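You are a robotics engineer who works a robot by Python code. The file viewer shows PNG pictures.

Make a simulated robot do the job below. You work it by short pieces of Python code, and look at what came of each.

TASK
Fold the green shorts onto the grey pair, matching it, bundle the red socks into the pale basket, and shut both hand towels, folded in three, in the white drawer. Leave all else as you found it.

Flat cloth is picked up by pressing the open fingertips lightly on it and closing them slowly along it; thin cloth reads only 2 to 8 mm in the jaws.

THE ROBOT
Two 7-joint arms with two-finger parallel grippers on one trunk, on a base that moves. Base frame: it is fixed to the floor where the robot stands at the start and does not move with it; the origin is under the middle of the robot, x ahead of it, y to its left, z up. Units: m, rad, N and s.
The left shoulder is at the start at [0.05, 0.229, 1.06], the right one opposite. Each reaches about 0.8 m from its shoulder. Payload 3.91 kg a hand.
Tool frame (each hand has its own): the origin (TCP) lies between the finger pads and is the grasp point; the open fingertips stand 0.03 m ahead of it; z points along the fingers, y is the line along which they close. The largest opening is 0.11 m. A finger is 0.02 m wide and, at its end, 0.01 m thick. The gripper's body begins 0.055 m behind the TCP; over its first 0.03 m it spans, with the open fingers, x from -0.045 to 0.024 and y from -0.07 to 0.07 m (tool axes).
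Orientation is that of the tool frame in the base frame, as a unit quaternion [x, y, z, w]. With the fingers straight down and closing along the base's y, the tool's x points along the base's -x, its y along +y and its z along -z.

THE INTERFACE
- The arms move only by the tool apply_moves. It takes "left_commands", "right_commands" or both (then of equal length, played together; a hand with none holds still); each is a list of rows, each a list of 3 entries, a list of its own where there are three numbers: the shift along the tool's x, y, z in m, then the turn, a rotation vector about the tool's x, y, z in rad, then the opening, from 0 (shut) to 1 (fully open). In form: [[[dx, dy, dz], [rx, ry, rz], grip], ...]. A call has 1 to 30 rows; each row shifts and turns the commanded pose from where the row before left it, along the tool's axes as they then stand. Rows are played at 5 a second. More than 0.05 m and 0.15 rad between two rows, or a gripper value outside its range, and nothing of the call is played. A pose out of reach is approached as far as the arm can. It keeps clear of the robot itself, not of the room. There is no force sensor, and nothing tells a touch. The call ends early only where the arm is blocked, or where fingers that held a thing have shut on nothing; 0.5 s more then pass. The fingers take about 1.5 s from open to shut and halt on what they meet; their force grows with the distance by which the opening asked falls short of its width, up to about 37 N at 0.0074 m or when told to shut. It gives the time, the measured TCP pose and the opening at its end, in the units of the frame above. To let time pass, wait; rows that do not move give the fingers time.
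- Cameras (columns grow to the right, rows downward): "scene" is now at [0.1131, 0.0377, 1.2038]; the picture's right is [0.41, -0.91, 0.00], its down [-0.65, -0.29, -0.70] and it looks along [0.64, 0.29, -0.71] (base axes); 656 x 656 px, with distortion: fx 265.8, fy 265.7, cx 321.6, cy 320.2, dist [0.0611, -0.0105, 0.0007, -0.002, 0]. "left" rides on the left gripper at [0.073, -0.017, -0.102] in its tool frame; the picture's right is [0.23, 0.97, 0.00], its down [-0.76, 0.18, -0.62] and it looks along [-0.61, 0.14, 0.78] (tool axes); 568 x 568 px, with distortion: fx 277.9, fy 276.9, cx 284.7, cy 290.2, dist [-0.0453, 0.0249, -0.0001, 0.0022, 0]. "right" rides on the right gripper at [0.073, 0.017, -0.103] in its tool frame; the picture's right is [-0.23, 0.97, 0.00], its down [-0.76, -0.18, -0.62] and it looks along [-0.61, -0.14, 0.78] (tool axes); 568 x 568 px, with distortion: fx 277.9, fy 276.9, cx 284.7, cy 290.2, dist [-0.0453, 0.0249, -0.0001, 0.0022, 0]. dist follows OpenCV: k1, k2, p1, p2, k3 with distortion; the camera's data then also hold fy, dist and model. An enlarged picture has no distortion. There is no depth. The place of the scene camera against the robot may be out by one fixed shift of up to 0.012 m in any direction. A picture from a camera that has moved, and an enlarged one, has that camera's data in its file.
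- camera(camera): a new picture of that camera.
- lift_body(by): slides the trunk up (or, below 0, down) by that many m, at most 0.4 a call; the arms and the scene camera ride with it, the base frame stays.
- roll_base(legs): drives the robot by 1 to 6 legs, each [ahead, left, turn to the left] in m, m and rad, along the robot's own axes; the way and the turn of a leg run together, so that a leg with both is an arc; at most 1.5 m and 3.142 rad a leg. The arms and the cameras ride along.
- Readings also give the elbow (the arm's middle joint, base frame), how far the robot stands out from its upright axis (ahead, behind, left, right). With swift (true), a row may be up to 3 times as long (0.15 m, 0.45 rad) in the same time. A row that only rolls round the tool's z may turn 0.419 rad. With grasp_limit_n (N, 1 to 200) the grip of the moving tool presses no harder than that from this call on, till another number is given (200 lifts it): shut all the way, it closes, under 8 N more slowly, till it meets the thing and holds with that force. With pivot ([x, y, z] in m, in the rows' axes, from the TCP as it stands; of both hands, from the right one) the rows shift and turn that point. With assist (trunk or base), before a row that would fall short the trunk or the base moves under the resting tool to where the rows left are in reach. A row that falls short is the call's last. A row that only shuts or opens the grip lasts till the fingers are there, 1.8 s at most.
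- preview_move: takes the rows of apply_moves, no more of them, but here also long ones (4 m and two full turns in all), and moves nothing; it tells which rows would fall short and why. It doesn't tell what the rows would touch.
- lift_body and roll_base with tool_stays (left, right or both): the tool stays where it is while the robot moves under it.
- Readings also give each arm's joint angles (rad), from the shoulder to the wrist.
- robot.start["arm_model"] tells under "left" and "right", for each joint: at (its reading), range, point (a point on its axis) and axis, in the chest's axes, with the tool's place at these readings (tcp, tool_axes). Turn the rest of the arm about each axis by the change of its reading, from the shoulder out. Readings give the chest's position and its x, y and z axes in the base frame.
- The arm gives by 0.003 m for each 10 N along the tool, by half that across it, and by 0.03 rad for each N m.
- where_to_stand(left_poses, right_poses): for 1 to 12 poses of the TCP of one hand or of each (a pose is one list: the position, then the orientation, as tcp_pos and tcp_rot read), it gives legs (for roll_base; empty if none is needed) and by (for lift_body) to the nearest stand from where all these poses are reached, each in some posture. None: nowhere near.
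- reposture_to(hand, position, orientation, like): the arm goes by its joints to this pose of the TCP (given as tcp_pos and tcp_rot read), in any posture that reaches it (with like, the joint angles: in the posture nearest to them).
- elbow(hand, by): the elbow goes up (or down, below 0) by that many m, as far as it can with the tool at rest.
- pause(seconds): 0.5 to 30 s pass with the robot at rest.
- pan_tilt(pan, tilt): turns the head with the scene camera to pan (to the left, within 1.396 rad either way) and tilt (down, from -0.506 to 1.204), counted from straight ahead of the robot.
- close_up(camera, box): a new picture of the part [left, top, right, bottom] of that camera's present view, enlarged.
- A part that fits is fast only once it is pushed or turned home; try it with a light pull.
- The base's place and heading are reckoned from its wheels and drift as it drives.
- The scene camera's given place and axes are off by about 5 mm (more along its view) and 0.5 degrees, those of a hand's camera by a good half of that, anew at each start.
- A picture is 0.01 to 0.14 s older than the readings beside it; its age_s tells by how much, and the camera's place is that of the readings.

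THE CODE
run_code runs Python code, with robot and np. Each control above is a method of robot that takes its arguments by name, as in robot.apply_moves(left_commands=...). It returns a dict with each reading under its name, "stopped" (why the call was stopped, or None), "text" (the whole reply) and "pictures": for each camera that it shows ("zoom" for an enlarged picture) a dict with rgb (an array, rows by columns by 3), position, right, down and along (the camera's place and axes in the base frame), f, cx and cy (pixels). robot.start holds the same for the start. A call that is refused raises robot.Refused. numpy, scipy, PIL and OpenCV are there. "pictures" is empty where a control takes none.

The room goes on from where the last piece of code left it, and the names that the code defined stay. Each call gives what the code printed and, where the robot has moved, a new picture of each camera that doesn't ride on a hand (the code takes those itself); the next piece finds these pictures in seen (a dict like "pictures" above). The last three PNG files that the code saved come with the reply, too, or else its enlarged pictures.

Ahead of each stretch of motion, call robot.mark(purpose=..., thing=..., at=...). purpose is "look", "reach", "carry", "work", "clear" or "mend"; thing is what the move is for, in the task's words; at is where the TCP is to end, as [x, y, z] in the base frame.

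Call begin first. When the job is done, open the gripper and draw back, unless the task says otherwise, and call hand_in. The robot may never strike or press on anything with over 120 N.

Request:
begin()

```text
The code runs in /workdir/runs/start0.
time: 0.0
left_tcp_pos: [0.3942, 0.4471, 0.9799]
left_tcp_rot: [-0.002, 1.0, 0.003, 0.0]
left_opening: 0.1101
left_joint angles: [2.452, 1.36, -2.232, 1.752, 1.766, -1.745, 0.354]
left_elbow: [0.111, 0.529, 1.114]
right_tcp_pos: [0.459, 0.0261, 0.9485]
right_tcp_rot: [0.004, 1.0, 0.0, 0.001]
right_opening: 0.1101
right_joint angles: [1.698, 0.147, -1.489, 1.424, -1.461, 1.688, -1.843]
right_elbow: [0.357, -0.254, 1.1007]
trunk travel left (down, up): [-0.28, 0.223]
robot x, y, heading: [0.0006, 0.0028, -0.001]
stands out: [0.5, 0.3, 0.59, 0.31]
chest position: [-0.0002, 0.0, 1.0603]
chest axes: [[1.0, 0.0, 0.0], [0.0, 1.0, 0.0], [0.0, 0.0, 1.0]]
head pan, tilt: [0.422, 0.792]
at 0 s; pictures: scene
```

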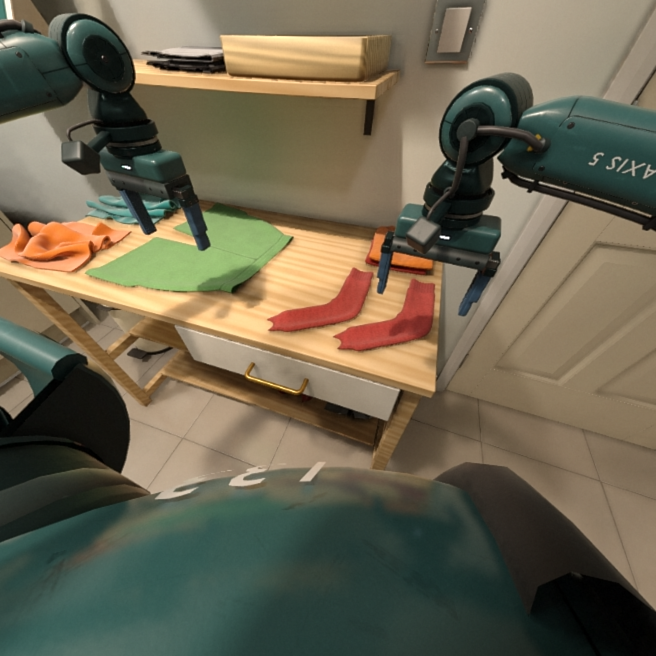

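```python
print(robot.start.keys())
print(robot.start['text'])
print(robot.start['arm_model'])
p=robot.start['pictures']['scene']
print({k:v for k,v in p.items() if k!='rgb'})
from PIL import Image
def save(pic,name):
    Image.fromarray(pic['rgb']).save(name)
r=robot.close_up(camera='scene',box=[0,150,330,480]); save(r['pictures']['zoom'],'a.png')
print({k:v for k,v in r['pictures']['zoom'].items() if k!='rgb'}, r['pictures']['zoom']['rgb'].shape)
r=robot.close_up(camera='scene',box=[220,200,480,460]); save(r['pictures']['zoom'],'b.png')
r=robot.close_up(camera='scene',box=[120,0,420,200]); save(r['pictures']['zoom'],'c.png')
```

```text
dict_keys(['stopped', 'text', 'time', 'left_tcp_pos', 'left_tcp_rot', 'left_opening', 'left_joint angles', 'left_elbow', 'right_tcp_pos', 'right_tcp_rot', 'right_opening', 'right_joint angles', 'right_elbow', 'trunk travel left (down, up)', 'robot x, y, heading', 'stands out', 'chest position', 'chest axes', 'head pan, tilt', 'pictures', 'arm_model'])
time: 0.0
left_tcp_pos: [0.3942, 0.4471, 0.9799]
left_tcp_rot: [-0.002, 1.0, 0.003, 0.0]
left_opening: 0.1101
left_joint angles: [2.452, 1.36, -2.232, 1.752, 1.766, -1.745, 0.354]
left_elbow: [0.111, 0.529, 1.114]
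right_tcp_pos: [0.459, 0.0261, 0.9485]
right_tcp_rot: [0.004, 1.0, 0.0, 0.001]
right_opening: 0.1101
right_joint angles: [1.698, 0.147, -1.489, 1.424, -1.461, 1.688, -1.843]
right_elbow: [0.357, -0.254, 1.1007]
trunk travel left (down, up): [-0.28, 0.223]
robot x, y, heading: [0.0006, 0.0028, -0.001]
stands out: [0.5, 0.3, 0.59, 0.31]
chest position: [-0.0002, 0.0, 1.0603]
chest axes: [[1.0, 0.0, 0.0], [0.0, 1.0, 0.0], [0.0, 0.0, 1.0]]
head pan, tilt: [0.422, 0.792]
{'left': {'at': [2.45166, 1.36014, -2.23175, 1.75144, 1.76558, -1.7462, 0.3536], 'range': [[-1.15192, 2.96706], [-0.40143, 2.56563], [-2.56563, 2.56563], [0.03491, 2.51327], [-2.86234, 2.86234], [-2.00713, 2.00713], [-3.00197, 3.00197]], 'point': [[0.05, 0.1646, 0.0], [0.05, 0.229, 0.0], [0.0624, 0.3199, 0.015], [0.1105, 0.5288, 0.0541], [0.2054, 0.515, 0.0745], [0.3942, 0.4461, 0.1097], [0.3942, 0.4464, 0.0547]], 'axis': [[0.0, -1.0, 0.0], [-0.7713, 0.0, 0.6365], [-0.1331, -0.9779, -0.1613], [0.2268, 0.1283, -0.9654], [-0.9252, 0.3381, -0.1724], [-0.3424, -0.9395, -0.0049], [0.0002, -0.0053, 1.0]], 'slides': [False, False, False, False, False, False, False], 'tcp': [0.3941, 0.4471, -0.0803], 'tool_axes': [[-1.0, -0.0041, 0.0002], [-0.0041, 1.0, 0.0053], [-0.0002, 0.0053, -1.0]]}, 'right': {'at': [1.69838, 0.14591, -1.48859, 1.42332, -1.46136, 1.68826, -1.84307], 'range': [[-1.15192, 2.96706], [-0.40143, 2.56563], [-2.56563, 2.56563], [0.03491, 2.51327], [-2.86234, 2.86234], [-2.00713, 2.00713], [-3.00197, 3.00197]], 'point': [[0.05, -0.1646, 0.0], [0.05, -0.229, 0.0], [0.1413, -0.2425, 0.0117], [0.3569, -0.2543, 0.041], [0.4024, -0.1685, 0.0545], [0.4587, 0.0261, 0.0784], [0.4588, 0.0261, 0.0234]], 'axis': [[0.0, -1.0, 0.0], [0.1272, 0.0, -0.9919], [0.9814, -0.1453, 0.1258], [-0.1386, -0.0813, 0.987], [0.2759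, 0.954, 0.1173], [-0.9606, 0.278, -0.0013], [0.0013, -0.0003, -1.0]], 'slides': [False, False, False, False, False, False, False], 'tcp': [0.4589, 0.026, -0.1116], 'tool_axes': [[-1.0, 0.0095, -0.0013], [0.0095, 1.0, -0.0003], [0.0013, -0.0003, -1.0]]}}
{'position': array([0.1131, 0.0377, 1.2038]), 'right': array([ 0.4103, -0.9119,  0.    ]), 'down': array([-0.6494, -0.2922, -0.7021]), 'along': array([ 0.6402,  0.2881, -0.7121]), 'f': 265.8, 'cx': 321.6, 'cy': 320.2, 'fy': 265.7, 'dist': array([ 0.0611, -0.0105,  0.0007, -0.002 ,  0.    ]), 'model': 'radial', 'age_s': 0.096}
{'position': array([0.1131, 0.0377, 1.2038]), 'right': array([ 0.4103, -0.9119,  0.    ]), 'down': array([-0.6494, -0.2922, -0.7021]), 'along': array([ 0.6402,  0.2881, -0.7121]), 'f': 539.2, 'cx': 624.8, 'cy': 338.3, 'age_s': 0.096} (656, 656, 3)
at 0 s; pictures: a.png, b.png, c.png
```

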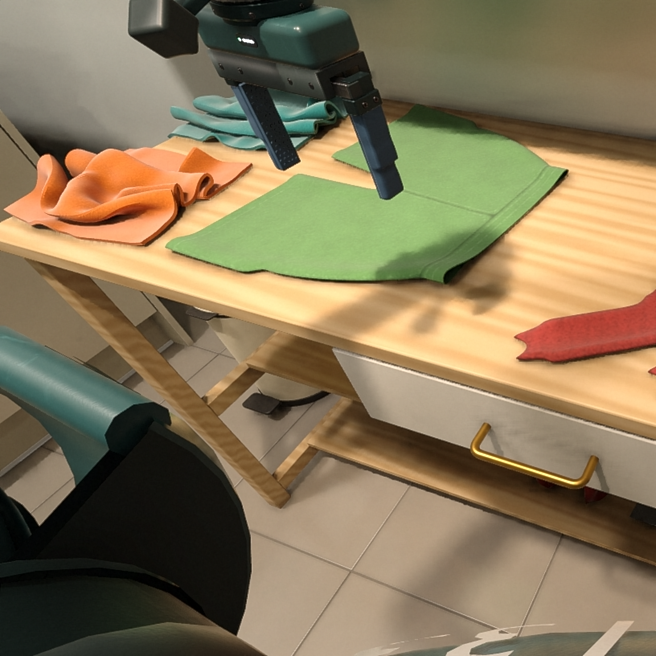

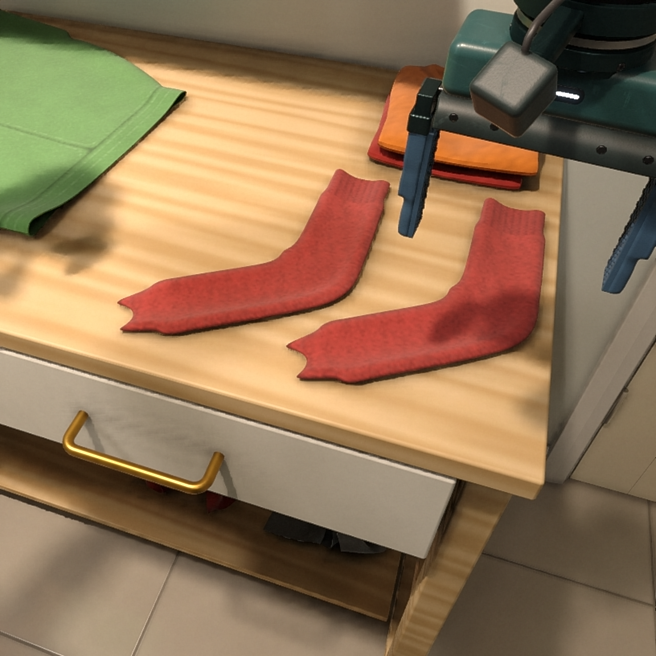

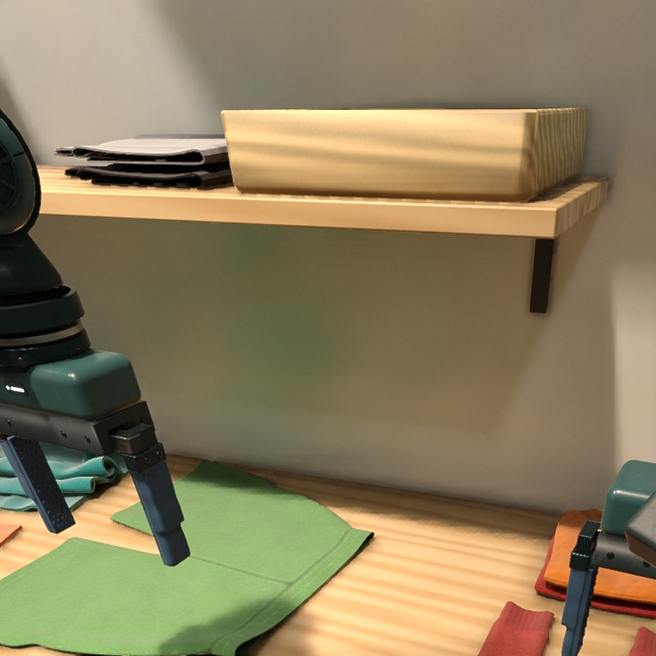

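```python
r=robot.camera(camera='left'); L0=r['pictures']['left']; save(L0,'a.png')
r=robot.camera(camera='right'); R0=r['pictures']['right']; save(R0,'b.png')
print({k:v for k,v in L0.items() if k!='rgb'})
print({k:v for k,v in R0.items() if k!='rgb'})
r=robot.close_up(camera='scene',box=[130,20,250,110]); save(r['pictures']['zoom'],'c.png')
S0=robot.start['pictures']['scene']
```

```text
{'position': array([0.3201, 0.4288, 1.0818]), 'right': array([-0.2318,  0.9728,  0.0062]), 'down': array([0.7613, 0.1774, 0.6237]), 'along': array([ 0.6055,  0.1492, -0.7817]), 'f': 277.9, 'cx': 284.7, 'cy': 290.2, 'fy': 276.9, 'dist': array([-0.0453,  0.0249, -0.0001,  0.0022,  0.    ]), 'model': 'radial', 'age_s': 0.078}
{'position': array([0.3863, 0.0437, 1.05  ]), 'right': array([2.360e-01, 9.717e-01, 7.000e-04]), 'down': array([ 0.7596, -0.185 ,  0.6236]), 'along': array([ 0.6061, -0.1466, -0.7817]), 'f': 277.9, 'cx': 284.7, 'cy': 290.2, 'fy': 276.9, 'dist': array([-0.0453,  0.0249, -0.0001,  0.0022,  0.    ]), 'model': 'radial', 'age_s': 0.087}
at 0 s; pictures: a.png, b.png, c.png
```

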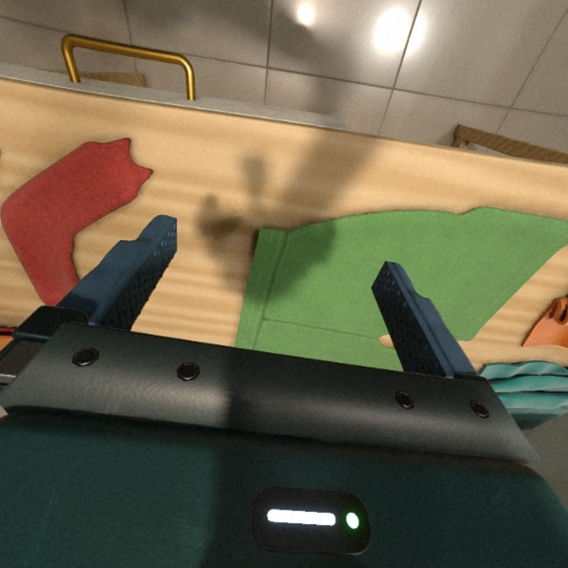

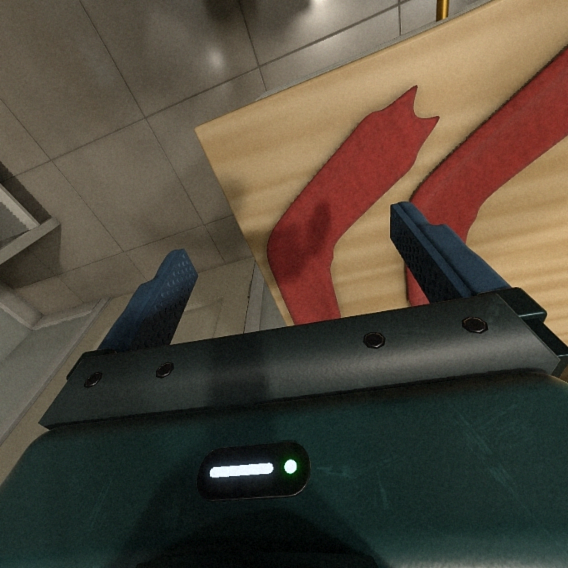

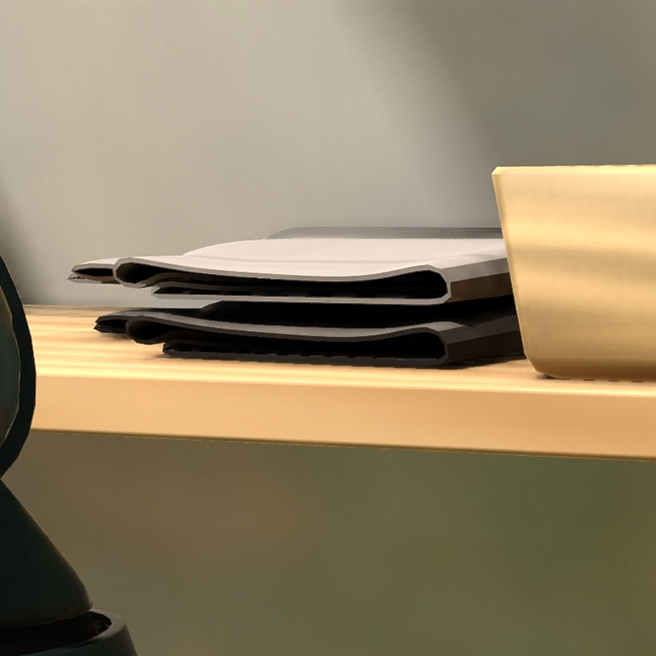

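```python
import cv2
from scipy.spatial.transform import Rotation as Rot, Slerp
from PIL import ImageDraw
np.set_printoptions(precision=4,suppress=True,linewidth=160)
def Kof(p):
    return np.array([[p['f'],0,p['cx']],[0,p.get('fy',p['f']),p['cy']],[0,0,1.]]), np.array(p.get('dist',np.zeros(5)),float)
def Rof(p):
    M=np.stack([p['right'],p['down'],p['along']],1); u,s,vt=np.linalg.svd(M); return u@vt
def ray(p,uv):
    K,d=Kof(p)
    n=cv2.undistortPointsIter(np.array(uv,float).reshape(-1,1,2),K,d,None,None,(cv2.TERM_CRITERIA_COUNT|cv2.TERM_CRITERIA_EPS,50,1e-9)).reshape(-1,2)
    v=np.c_[n,np.ones(len(n))]@Rof(p).T
    v/=np.linalg.norm(v,axis=1,keepdims=True)
    return v[0] if np.ndim(uv)==1 else v
def onz(p,uv,z):
    v=ray(p,uv); o=np.array(p['position'])
    if v.ndim==1: return o+v*(z-o[2])/v[2]
    return o+v*((z-o[2])/v[:,2])[:,None]
def onax(p,uv,ax,val):
    v=ray(p,uv); o=np.array(p['position'])
    return o+v*(val-o[ax])/v[ax]
def proj(p,X):
    K,d=Kof(p); X=np.array(X,float).reshape(-1,3)
    c=(X-p['position'])@Rof(p)
    uv,_=cv2.projectPoints(c,np.zeros(3),np.zeros(3),K,d)
    uv=uv.reshape(-1,2); 
    bad=(c[:,2]<0.01)|(np.hypot(c[:,0],c[:,1])/np.maximum(c[:,2],1e-6)>1.9)
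    uv[bad]=-1e4
    return uv
def tri(*obs):
    A=np.zeros((3,3));b=np.zeros(3);L=[]
    for p,uv in obs:
        v=ray(p,uv);o=np.array(p['position']);M=np.eye(3)-np.outer(v,v);A+=M;b+=M@o;L.append((o,M))
    X=np.linalg.solve(A,b)
    return X,[round(float(np.linalg.norm(M@(X-o))),4) for o,M in L]
def ortho(p,z,xr,yr,res=0.001,name=None,grid=0.05):
    # image up = +x, image left = +y
    xs=np.arange(xr[1],xr[0],-res); ys=np.arange(yr[1],yr[0],-res)
    Y,X=np.meshgrid(ys,xs)
    uv=proj(p,np.c_[X.ravel(),Y.ravel(),np.full(X.size,z)]).astype(np.float32)
    im=cv2.remap(p['rgb'],uv[:,0].reshape(X.shape),uv[:,1].reshape(X.shape),cv2.INTER_CUBIC)
    raw=im.copy()
    if name:
        I=Image.fromarray(im);D=ImageDraw.Draw(I,'RGBA')
        if grid:
            for gx in np.arange(np.ceil(xr[0]/grid),xr[1]/grid)*grid:
                v=(xr[1]-gx)/res; D.line([(0,v),(im.shape[1],v)],fill=(0,0,255,70)); D.text((2,v-11),'%.2f'%gx,fill=(0,0,160,255))
            for gy in np.arange(np.ceil(yr[0]/grid),yr[1]/grid)*grid:
                u=(yr[1]-gy)/res; D.line([(u,0),(u,im.shape[0])],fill=(0,0,255,70)); D.text((u+2,2),'%.2f'%gy,fill=(0,0,160,255))
        I.save(name)
    return raw
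print(tri((S0,(267,319)),(L0,(153,171))))
print(tri((S0,(268,331)),(L0,(129,139))))
print(tri((S0,(334,336)),(R0,(438,118))))
print(tri((S0,(338,349)),(R0,(416,86))))
print(tri((S0,(435,392)),(R0,(196,128))))
print(tri((S0,(231,292)),(L0,(260,228))))
print('handle',tri((S0,(245,377)),(L0,(188,60))),tri((S0,(300,393)),(L0,(67,40))))
```

```text
(array([0.4322, 0.3158, 0.79  ]), [0.0062, 0.0062])
(array([0.4054, 0.2953, 0.7894]), [0.0045, 0.0045])
(array([0.4415, 0.1556, 0.8027]), [0.0035, 0.0035])
(array([0.4165, 0.1376, 0.8007]), [0.0024, 0.0024])
(array([ 0.404 , -0.0384,  0.7933]), [0.0034, 0.0034])
(array([0.4654, 0.4334, 0.8006]), [0.0065, 0.0065])
handle (array([0.3358, 0.3248, 0.6982]), [0.004, 0.004]) (array([0.3513, 0.199 , 0.6923]), [0.0054, 0.0054])
at 0 s; pictures: none, as the robot has not moved
```

```python
ortho(S0,0.795,(0.25,1.0),(-0.2,1.5),res=0.0015,name='a.png',grid=0.1)
for n,uv in dict(bk=(300,218),bk2=(440,231),c=(0,258)).items(): print(n,onz(S0,uv,0.795))
for xx in (0.6,0.65,0.7,0.8,0.85):
    print(xx,onax(S0,(377,86),0,xx),onax(S0,(398,72),0,xx),onax(S0,(368,135),0,xx))
```

```text
bk [0.8997 0.4726 0.795 ]
bk2 [0.9952 0.0242 0.795 ]
c [0.347 1.053 0.795]
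0.6 [0.6    0.1721 1.1596] [0.6    0.146  1.1735] [0.6    0.1775 1.1045]
0.65 [0.65   0.1859 1.155 ] [0.65   0.1571 1.1704] [0.65   0.1918 1.0943]
0.7 [0.7    0.1997 1.1505] [0.7    0.1682 1.1673] [0.7    0.2062 1.0841]
0.8 [0.8    0.2273 1.1414] [0.8    0.1905 1.1611] [0.8    0.2349 1.0638]
0.85 [0.85   0.2411 1.1368] [0.85   0.2016 1.158 ] [0.85   0.2492 1.0536]
at 0 s; pictures: a.png
```

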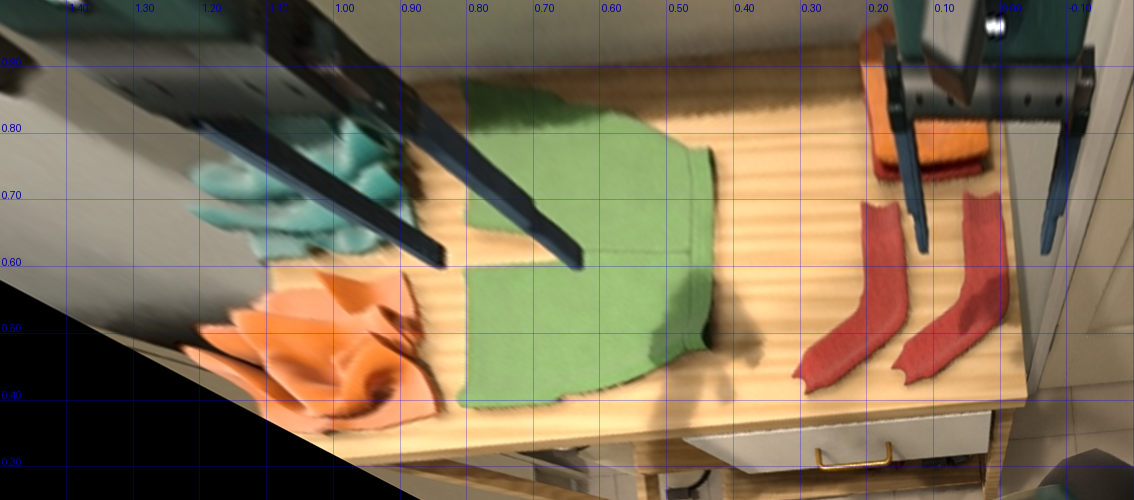

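```python
robot.mark(purpose='look',thing='grey pair on the shelf, the basket and the floor to the left',at=[0.394,0.447,1.19])
r=robot.lift_body(by=0.21); print(r['text'])
r=robot.pan_tilt(pan=0.85,tilt=0.72); print(r['text'])
```

```text
time: 3.1
left_tcp_pos: [0.3943, 0.4469, 1.1887]
left_tcp_rot: [-0.002, 1.0, 0.003, 0.0]
left_opening: 0.1101
left_joint angles: [2.436, 1.365, -2.22, 1.754, 1.761, -1.744, 0.354]
left_elbow: [0.1101, 0.529, 1.3238]
right_tcp_pos: [0.4591, 0.0261, 1.1576]
right_tcp_rot: [0.004, 1.0, 0.0, 0.0]
right_opening: 0.1101
right_joint angles: [1.691, 0.147, -1.485, 1.426, -1.468, 1.689, -1.841]
right_elbow: [0.357, -0.2548, 1.31]
trunk travel left (down, up): [-0.49, 0.013]
robot x, y, heading: [0.0006, 0.0028, -0.001]
stands out: [0.5, 0.3, 0.59, 0.31]
chest position: [0.0002, -0.0001, 1.2712]
chest axes: [[1.0, 0.0, -0.0001], [0.0, 1.0, 0.0], [0.0001, 0.0, 1.0]]
head pan, tilt: [0.422, 0.792]
time: 4.4
left_tcp_pos: [0.3941, 0.4471, 1.1896]
left_tcp_rot: [-0.002, 1.0, 0.003, 0.0]
left_opening: 0.1101
left_joint angles: [2.438, 1.363, -2.22, 1.752, 1.761, -1.745, 0.354]
left_elbow: [0.111, 0.529, 1.3239]
right_tcp_pos: [0.4589, 0.0259, 1.1582]
right_tcp_rot: [0.004, 1.0, 0.0, 0.001]
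right_opening: 0.1101
right_joint angles: [1.693, 0.147, -1.485, 1.424, -1.468, 1.689, -1.841]
right_elbow: [0.3571, -0.2538, 1.311]
trunk travel left (down, up): [-0.49, 0.013]
robot x, y, heading: [0.0006, 0.0028, -0.001]
stands out: [0.5, 0.3, 0.59, 0.31]
chest position: [0.0001, -0.0001, 1.2712]
chest axes: [[1.0, 0.0, 0.0], [0.0, 1.0, 0.0], [0.0, 0.0, 1.0]]
head pan, tilt: [0.848, 0.721]
at 4 s; pictures: scene
```

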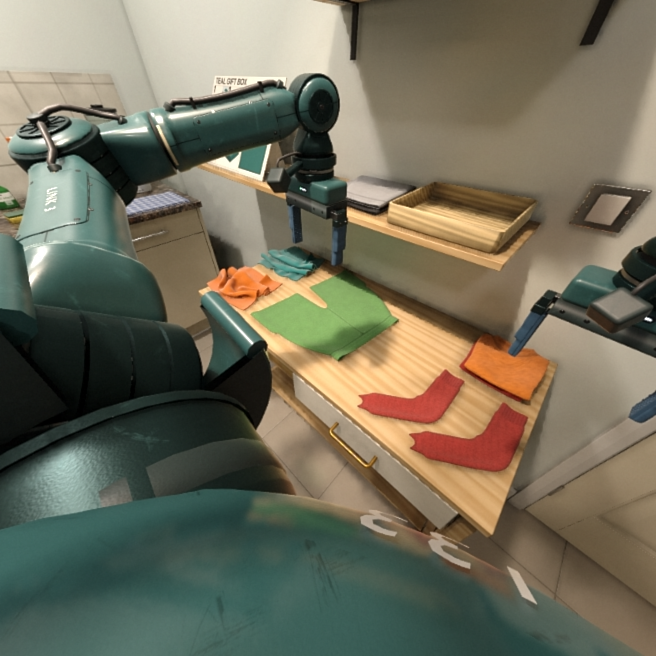

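```python
S1=seen['scene']
def zoom(box,name,cam='scene'):
    r=robot.close_up(camera=cam,box=[int(b) for b in box]); z=r['pictures']['zoom']; save(z,name); return z
Z1=zoom([320,140,430,250],'a.png')
Z2=zoom([190,65,310,185],'b.png')
Z3=zoom([190,220,410,380],'c.png')
```

```text
at 4 s; pictures: a.png, b.png, c.png
```

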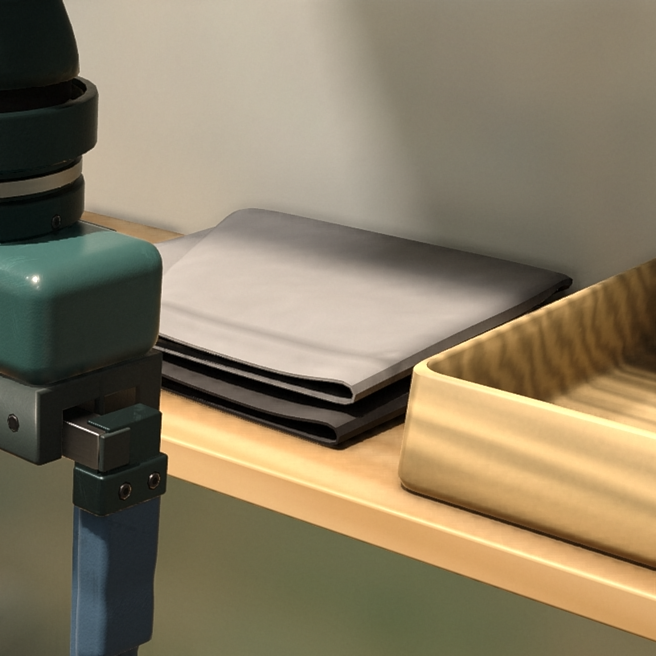

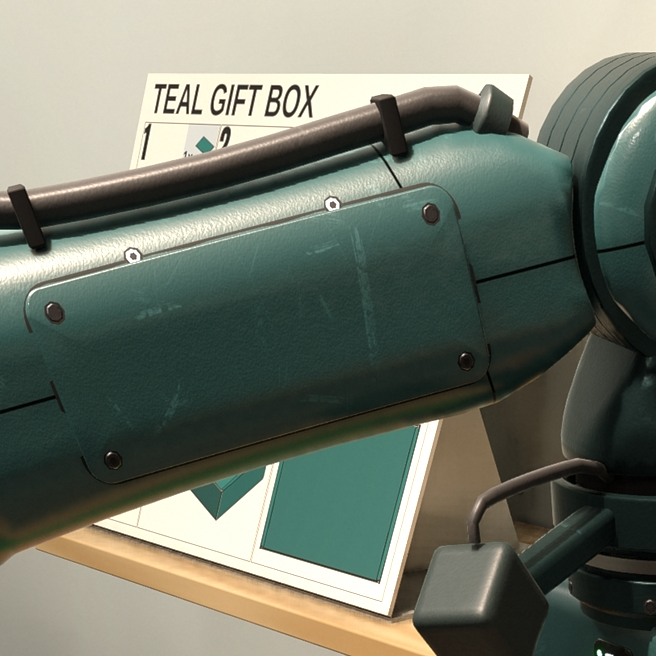

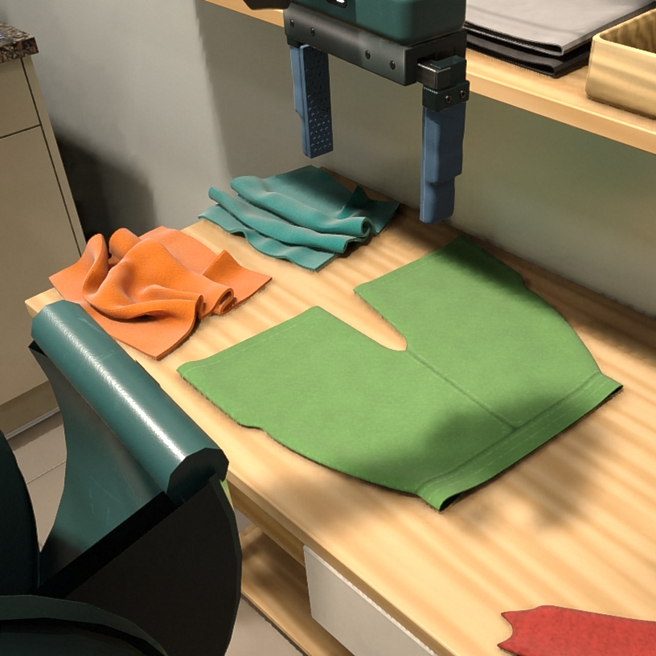

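```python
ortho(S1,0.795,(0.2,1.05),(-0.2,1.5),res=0.0015,name='a.png',grid=0.1)
print('shelf front right top',tri((S0,(377,86)),(S1,(501,264))))
print('shelf back right top',tri((S0,(398,71)),(S1,(540,223))))
print('table corner',tri((S0,(435,392)),(S1,(492,534)),(R0,(196,128))))
print('sock toe',tri((S0,(267,319)),(S1,(358,395)),(L0,(153,171))))
print('sock toe',tri((S0,(334,336)),(S1,(409,435)),(R0,(438,118))))
print('shorts',tri((S0,(294,237)),(S1,(399,320))))
print('shorts',tri((S0,(85,273)),(S1,(251,315))))
print('basket',tri((S0,(221,35)),(S1,(388,203))),tri((S0,(365,36)),(S1,(501,233))),tri((S0,(390,35)),(S1,(539,200))))
Z4=zoom([370,160,560,290],'b.png')
Z5=zoom([330,320,570,560],'c.png')
```

```text
shelf front right top (array([0.671 , 0.1934, 1.1528]), [0.0017, 0.0017])
shelf back right top (array([0.9363, 0.2191, 1.1546]), [0.002, 0.002])
table corner (array([ 0.4048, -0.0386,  0.7955]), [0.003, 0.0032, 0.0045])
sock toe (array([0.4342, 0.3155, 0.7904]), [0.0042, 0.004, 0.0082])
sock toe (array([0.4434, 0.1579, 0.8001]), [0.0023, 0.0027, 0.0049])
shorts (array([0.7649, 0.4228, 0.8018]), [0.0002, 0.0002])
shorts (array([0.3842, 0.7864, 0.8061]), [0.0013, 0.0013])
basket (array([0.6649, 0.4747, 1.2043]), [0.0016, 0.0016]) (array([0.6773, 0.2205, 1.205 ]), [0.0002, 0.0002]) (array([0.9168, 0.2417, 1.207 ]), [0.0029, 0.0029])
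at 4 s; pictures: a.png, b.png, c.png
```

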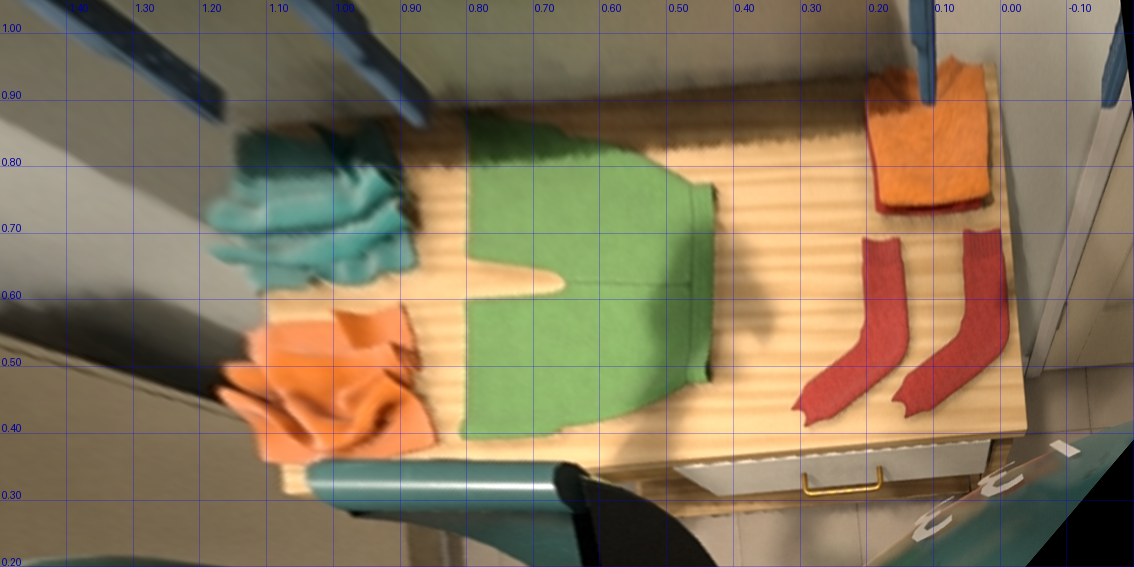

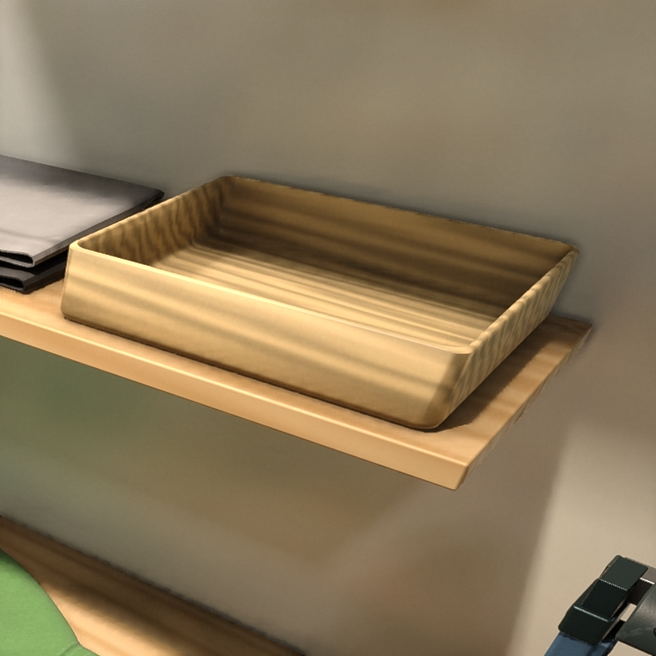

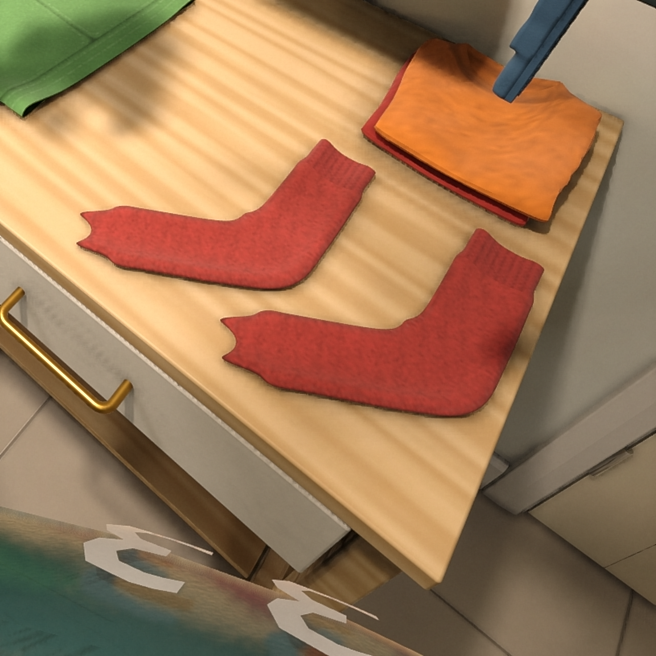

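```python
print('counter corner',[onz(S1,(201,203),z) for z in (0.85,0.9,0.95)])
print('counter foot',onz(S1,(197,337),0.0), onz(S1,(213,326),0.0))
a=onz(S0,(435,392),0.795); b=onz(S0,(0,259),0.795); c=onz(S0,(200,321),0.795)
print(a,b,c)
ortho(S0,0.795,(0.25,0.5),(-0.1,1.1),res=0.001,name='a.png',grid=0.05)
ortho(S1,1.19,(0.6,1.0),(0.15,0.85),res=0.0007,name='b.png',grid=0.05)
Z6=zoom([100,150,300,350],'c.png')
print(robot.preview_move(right_commands=[[[0,-0.2,0.1],[0,0,0],1]]))
```

```text
counter corner [array([0.6932, 1.8969, 0.85  ]), array([0.6406, 1.7373, 0.9   ]), array([0.5881, 1.5777, 0.95  ])]
counter foot [0.3402 1.7594 0.    ] [0.4802 1.7977 0.    ]
[ 0.4041 -0.0415  0.795 ] [0.3443 1.0478 0.795 ] [0.3727 0.4375 0.795 ]
{'stopped': None, 'text': 'every row is in reach', 'every row is in reach': '', 'pictures': {}}
at 4 s; pictures: scene, a.png, b.png, c.png
```

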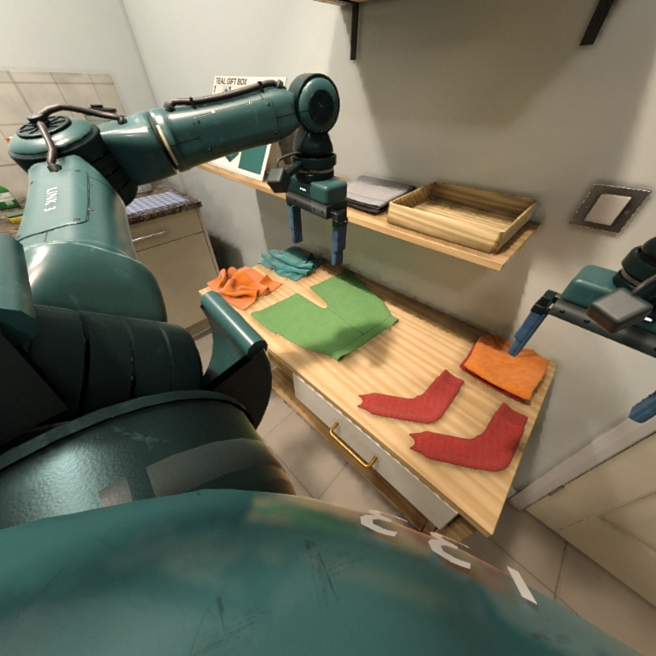

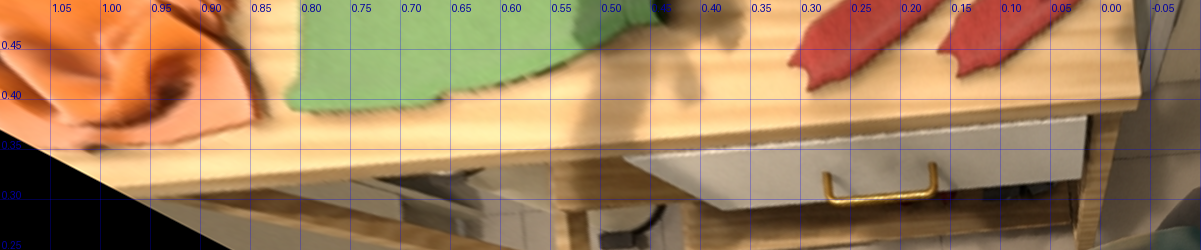

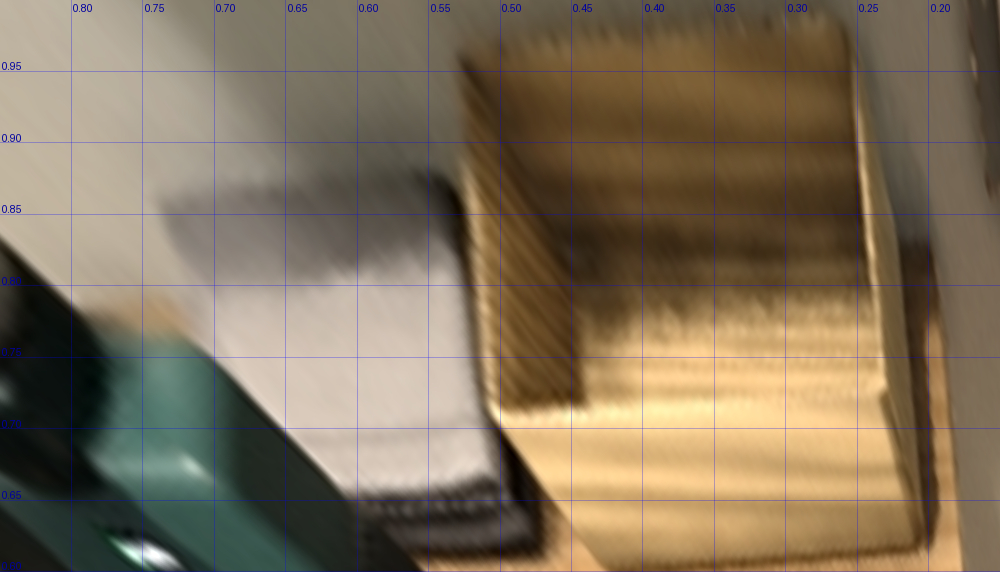

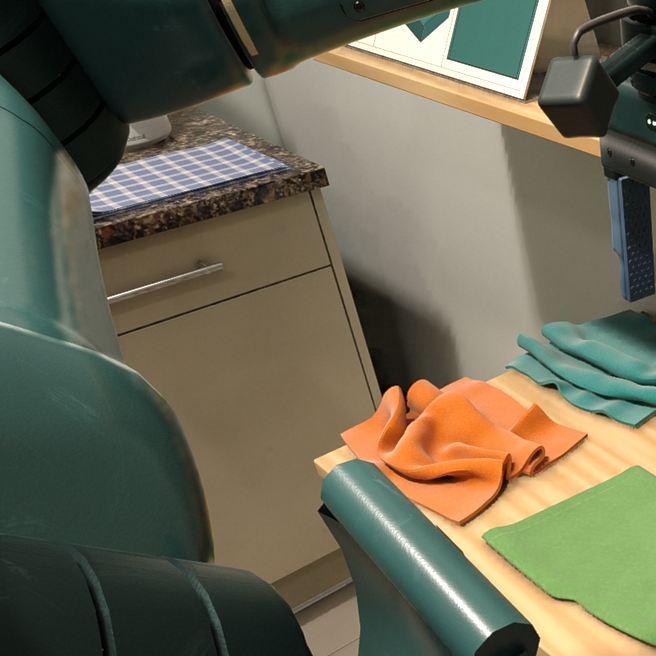

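```python
TH=0.078
RB=Rot.from_rotvec([0,0,TH])      # table frame -> base frame
def toB(p): return RB.apply(np.array(p,float))
def toT(p): return RB.inv().apply(np.array(p,float))
def TP(p):
    q=dict(p)
    for k in ('position','right','down','along'): q[k]=toT(p[k])
    return q
R0_=Rot.from_matrix(np.diag([-1.,1,-1]))
def ori(yaw=0,pitch=0,spin=0,roll=0):
    # degrees; pitch leans the fingers forward (along yaw); spin about tool z; roll about the forward axis
    return Rot.from_euler('z',yaw,degrees=True)*Rot.from_euler('x',roll,degrees=True)*Rot.from_euler('y',-pitch,degrees=True)*R0_*Rot.from_euler('z',spin,degrees=True)
last={}; cmd={}
def meas(h): return toT(last[h+'_tcp_pos']), RB.inv()*Rot.from_quat(last[h+'_tcp_rot'])
def sync(hs=('left','right')):
    for h in hs:
        p,R=meas(h); g=cmd[h][2] if h in cmd else 1.0
        cmd[h]=(p,R,g)
def upd(r):
    last.update({k:v for k,v in r.items() if k!='pictures'})
    if r.get('stopped'): print('STOPPED:',r['stopped'])
def basepose():
    x,y,t=last['robot x, y, heading']; p=toT([x,y,0]); return np.array([p[0],p[1],t-TH])
def status():
    for h in ('left','right'):
        p,R=meas(h); e=p-cmd[h][0]
        print(h,'p',p,'err',e,'rot err %.3f'%(cmd[h][1].inv()*R).magnitude(),'open %.4f'%last[h+'_opening'],'elbow',toT(last[h+'_elbow']),'q',np.round(last[h+'_joint angles'],2))
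    print('base',basepose(),'chest z',last['chest position'][2],'t',last['time'])
def mark(purpose,thing,at): robot.mark(purpose=purpose,thing=thing,at=[float(x) for x in toB(at)])
def W(p=None,R=None,g=None): return (None if p is None else np.array(p,float),R,g)
def plan(left=None,right=None,step=0.045,rstep=0.14,start=None):
    """waypoint lists of equal length -> lists of absolute poses, one per row"""
    wp={h:w for h,w in (('left',left),('right',right)) if w is not None}
    n=len(next(iter(wp.values()))); cur={h:(start or cmd)[h] for h in wp}; out={h:[] for h in wp}
    steps=step if np.ndim(step) else [step]*n
    for i in range(n):
        tg={}; k=1
        for h in wp:
            w=wp[h][i] or (None,None,None)
            tg[h]=tuple(c if x is None else x for x,c in zip(w,cur[h]))
            k=max(k,int(np.ceil(np.linalg.norm(tg[h][0]-cur[h][0])/steps[i]-1e-6)),int(np.ceil((cur[h][1].inv()*tg[h][1]).magnitude()/rstep-1e-6)))
        for h in wp:
            rv=(cur[h][1].inv()*tg[h][1]).as_rotvec()
            for j in range(1,k+1):
                s=j/k
                out[h].append((cur[h][0]+(tg[h][0]-cur[h][0])*s,cur[h][1]*Rot.from_rotvec(rv*s),cur[h][2]+(tg[h][2]-cur[h][2])*s))
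            cur[h]=tg[h]
    return out
def rows_of(seq,start):
    rows=[];p,R,_=start
    for q,Q,g in seq:
        rows.append([[float(x) for x in R.inv().apply(q-p)],[float(x) for x in (R.inv()*Q).as_rotvec()],float(np.clip(g,0,1))]); p,R=q,Q
    return rows
def play(out,quiet=False,**kw):
    n=len(next(iter(out.values()))); nc=int(np.ceil(n/30)); sz=int(np.ceil(n/nc))
    for a in range(0,n,sz):
        args={h+'_commands':rows_of(out[h][a:a+sz],cmd[h]) for h in out}
        r=robot.apply_moves(**args,**kw); upd(r)
        for h in out: cmd[h]=out[h][a:a+sz][-1]
        if r.get('stopped'):
            print(r['text']); status(); sync(list(out)); raise RuntimeError('stopped')
    if not quiet: status()
    return r
def go(left=None,right=None,step=0.045,rstep=0.14,quiet=False,**kw):
    return play(plan(left,right,step,rstep),quiet=quiet,**kw)
def prev(left=None,right=None):
    out=plan(left,right,step=10,rstep=3.0)
    r=robot.preview_move(**{h+'_commands':rows_of(out[h],cmd[h]) for h in out}); print(r['text']); return r
def drive(u,v,t=0.0,**kw):
    b=basepose(); d=Rot.from_rotvec([0,0,-b[2]]).apply([u-b[0],v-b[1],0]); dt=t-b[2]
    if abs(dt)>1e-3:   # an arc: the leg's way turns with the robot
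        k=(dt/2)/np.sin(dt/2); d=k*Rot.from_rotvec([0,0,-dt/2]).apply(d)
    r=robot.roll_base(legs=[[float(d[0]),float(d[1]),float(dt)]],**kw); upd(r); sync(); return r
def lift(by,**kw):
    r=robot.lift_body(by=float(by),**kw); upd(r); sync(); return r
def head(p,t):
    r=robot.pan_tilt(pan=p,tilt=t); upd(r)
def cam(c='scene',name=None):
    p=TP(robot.camera(camera=c)['pictures'][c])
    if name: save(p,name)
    return p
def zoom(box,name=None,c='scene'):
    z=TP(robot.close_up(camera=c,box=[int(b) for b in box])['pictures']['zoom'])
    if name: save(z,name)
    return z
def zoomat(S,X,half,name=None,c='scene'):
    u,v=proj(S,X)[0]; n=S['rgb'].shape[0]
    u=np.clip(u,half,n-half); v=np.clip(v,half,n-half)
    return zoom([u-half,v-half,u+half,v+half],name,c)
upd(r if 'time' in r else {})
upd(robot.camera(camera='scene'))
print(last.keys())
```

```text
dict_keys(['stopped', 'text', 'time', 'left_tcp_pos', 'left_tcp_rot', 'left_opening', 'left_joint angles', 'left_elbow', 'right_tcp_pos', 'right_tcp_rot', 'right_opening', 'right_joint angles', 'right_elbow', 'trunk travel left (down, up)', 'robot x, y, heading', 'stands out', 'chest position', 'chest axes', 'head pan, tilt', 'taken'])
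at 4 s; pictures: none, as the robot has not moved
```

```python
sync()
mark('reach','green shorts',[0.41,1.0,1.19])
drive(0.0,0.57,0.0); 
head(0.0,0.72)
status()
S2=cam()
```

```text
left p [0.3818 1.0135 1.1896] err [-0.     -0.0002  0.0002] rot err 0.000 open 0.1101 elbow [0.0971 1.0909 1.3242] q [ 2.44  1.36 -2.22  1.75  1.76 -1.75  0.35]
right p [0.4534 0.5934 1.1583] err [-0.     -0.0002  0.    ] rot err 0.000 open 0.1101 elbow [0.3564 0.3112 1.311 ] q [ 1.69  0.15 -1.48  1.42 -1.47  1.69 -1.84]
base [-0.0034  0.5561  0.02  ] chest z 1.2712 t 11.5
at 11 s; pictures: scene
```

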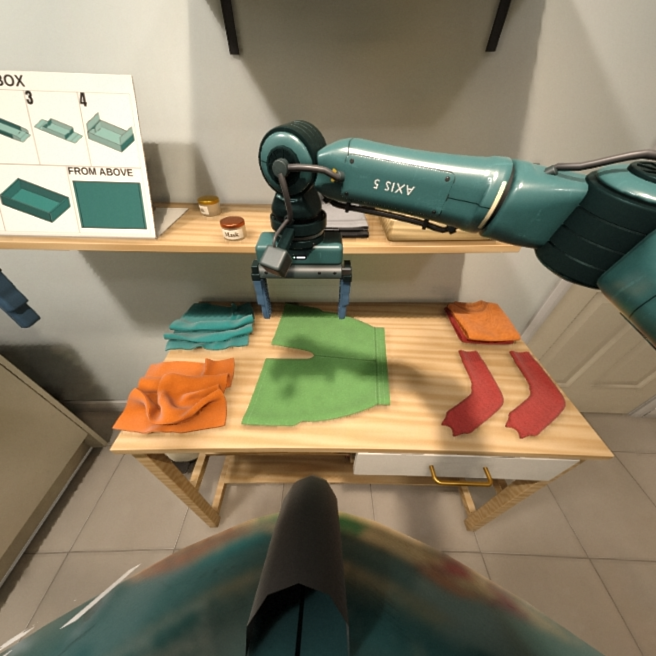

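```python
ortho(S2,0.795,(0.3,1.05),(-0.15,1.2),res=0.0012,name='a.png',grid=0.05)
L=[W([0.42,0.84,0.98],ori(0,0),1)]; Rr=[W([0.44,0.29,0.98],ori(0,0),1)]
prev(L,Rr)
mark('reach','green shorts',[0.44,0.29,0.98])
go(L,Rr)
S3=cam()
Zg=zoomat(S3,[0.78,0.56,1.18],55,'b.png')
Zs=zoomat(S3,[0.64,0.57,0.8],100,'c.png')
```

```text
every row is in reach
left p [0.4194 0.84   0.9803] err [-0.0006 -0.      0.0003] rot err 0.003 open 0.1101 elbow [0.2293 1.0352 1.2959] q [ 1.75  0.95 -2.14  1.87  1.55 -1.14  0.87]
right p [0.439  0.2897 0.9798] err [-0.001  -0.0003 -0.0002] rot err 0.003 open 0.1101 elbow [0.2302 0.0823 1.234 ] q [ 1.37  1.01 -1.64  1.82 -1.74  1.36 -2.29]
base [-0.0034  0.5561  0.02  ] chest z 1.2715 t 13.6
at 14 s; pictures: scene, a.png, b.png, c.png
```

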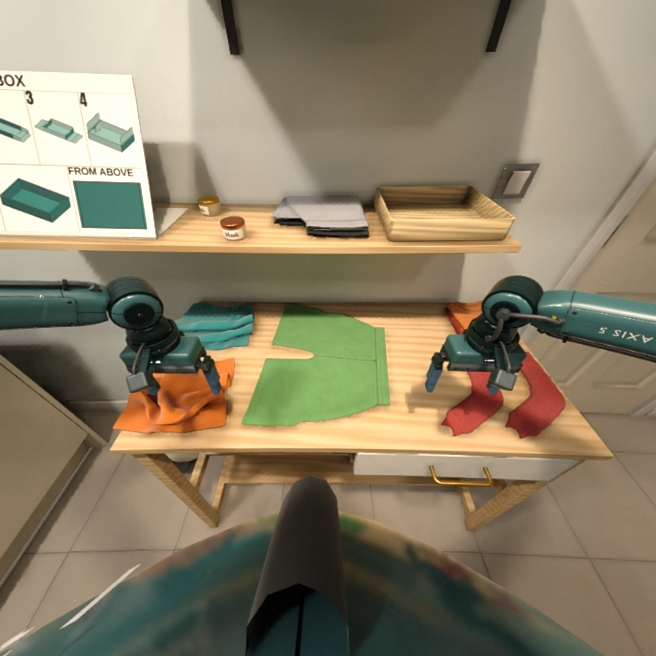

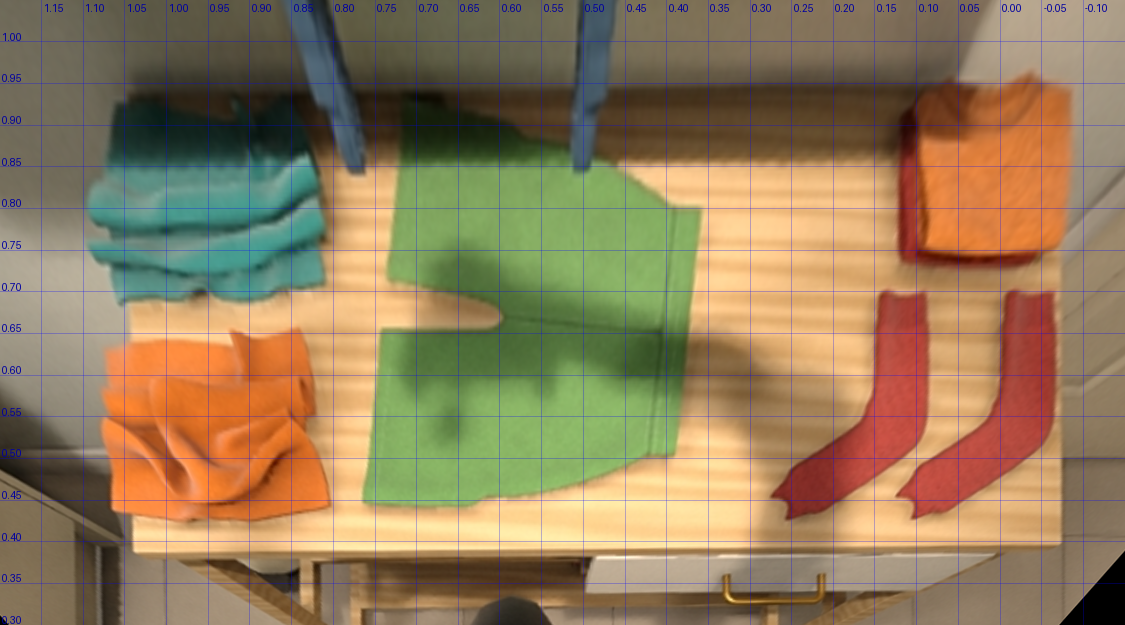

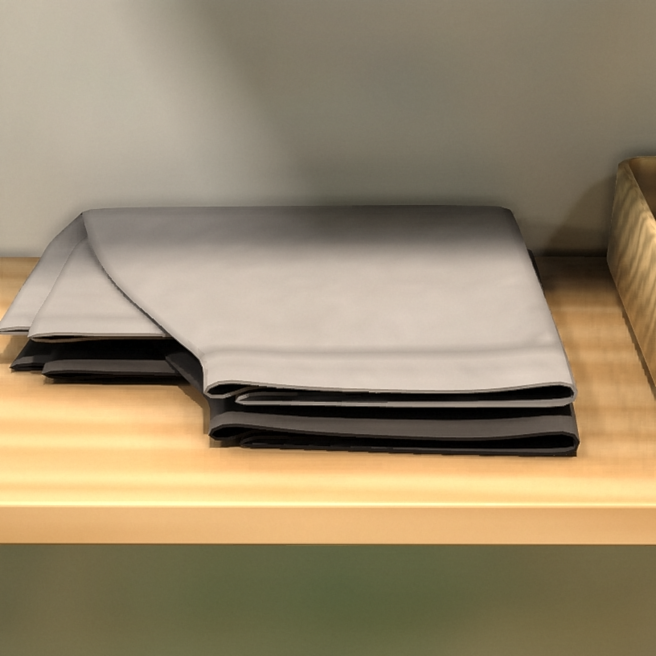

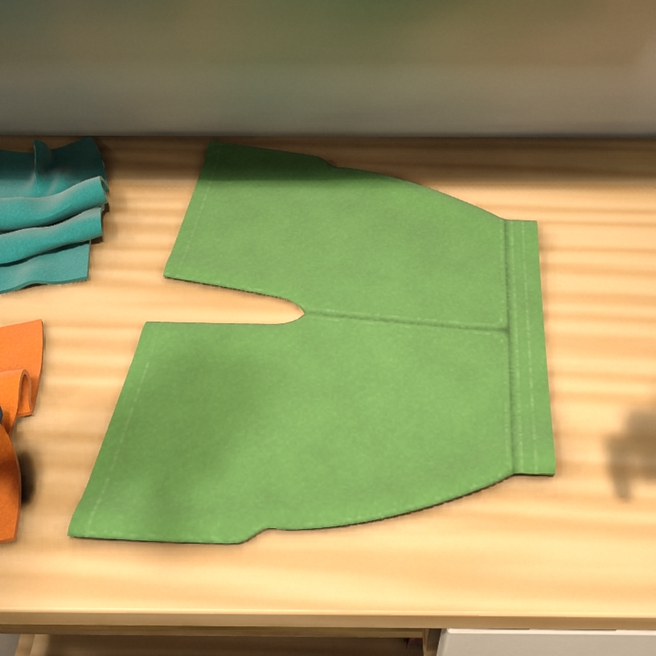

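```python
Z1t=TP(Z1)
print('FR',tri((Zg,(572,386)),(Z1t,(350,384))))
print('BR',tri((Zg,(510,209)),(Z1t,(571,280))))
print('BL',tri((Zg,(87,211)),(Z1t,(240,209))))
Zg2=zoomat(S3,[0.78,0.60,1.18],60,'c.png')
for z in (1.175,1.185):
    print(z,[ (n,onz(Zg,uv,z)[:2]) for n,uv in dict(FL=(205,384),FR=(572,386),BR=(510,209),BL=(85,211),H1=(30,334),H2=(0,326)).items()])
print('shelf edge',onz(Zg,(300,505),1.153),'wall',onz(Zg,(570,257),1.153),'black FR foot',onz(Zg,(577,456),1.153),'black FL',onz(Zg,(210,440),1.158),'blackhem',onz(Zg,(12,370),1.154))
ortho(Zg2,1.18,(0.62,0.98),(0.38,0.8),res=0.0005,name='a.png',grid=0.02)
ortho(Zs,0.798,(0.38,0.98),(0.3,0.85),res=0.0007,name='b.png',grid=0.05)
for n,uv in dict(wn=(555,474),wf=(537,221),hn=(68,535),hni=(146,322),hfi=(164,275),hf=(212,142),cr=(304,313),wc=(546,331)).items(): print(n,onz(Zs,uv,0.798))
```

```text
FR (array([0.726 , 0.4659, 1.1804]), [0.0021, 0.0021])
BR (array([0.9304, 0.4729, 1.1833]), [0.001, 0.001])
BL (array([0.9146, 0.6747, 1.1861]), [0.0011, 0.0011])
1.175 [('FL', array([0.7332, 0.6083])), ('FR', array([0.7338, 0.4645])), ('BR', array([0.9551, 0.4702])), ('BL', array([0.948 , 0.6804])), ('H1', array([0.7845, 0.6844])), ('H2', array([0.7933, 0.6983]))]
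1.185 [('FL', array([0.7083, 0.6064])), ('FR', array([0.7089, 0.4685])), ('BR', array([0.9212, 0.4739])), ('BL', array([0.9145, 0.6757])), ('H1', array([0.7576, 0.6794])), ('H2', array([0.7661, 0.6928]))]
shelf edge [0.6744 0.5701 1.153 ] wall [0.9526 0.4382 1.153 ] black FR foot [0.7189 0.4617 1.153 ] black FL [0.7198 0.6061 1.158 ] blackhem [0.7991 0.6965 1.154 ]
wn [0.5014 0.3902 0.798 ]
wf [0.796  0.3573 0.798 ]
hn [0.4441 0.7629 0.798 ]
hni [0.6521 0.7407 0.798 ]
hfi [0.712  0.7335 0.798 ]
hf [0.924  0.7114 0.798 ]
cr [0.6655 0.5951 0.798 ]
wc [0.6477 0.3728 0.798 ]
at 14 s; pictures: c.png, a.png, b.png
```

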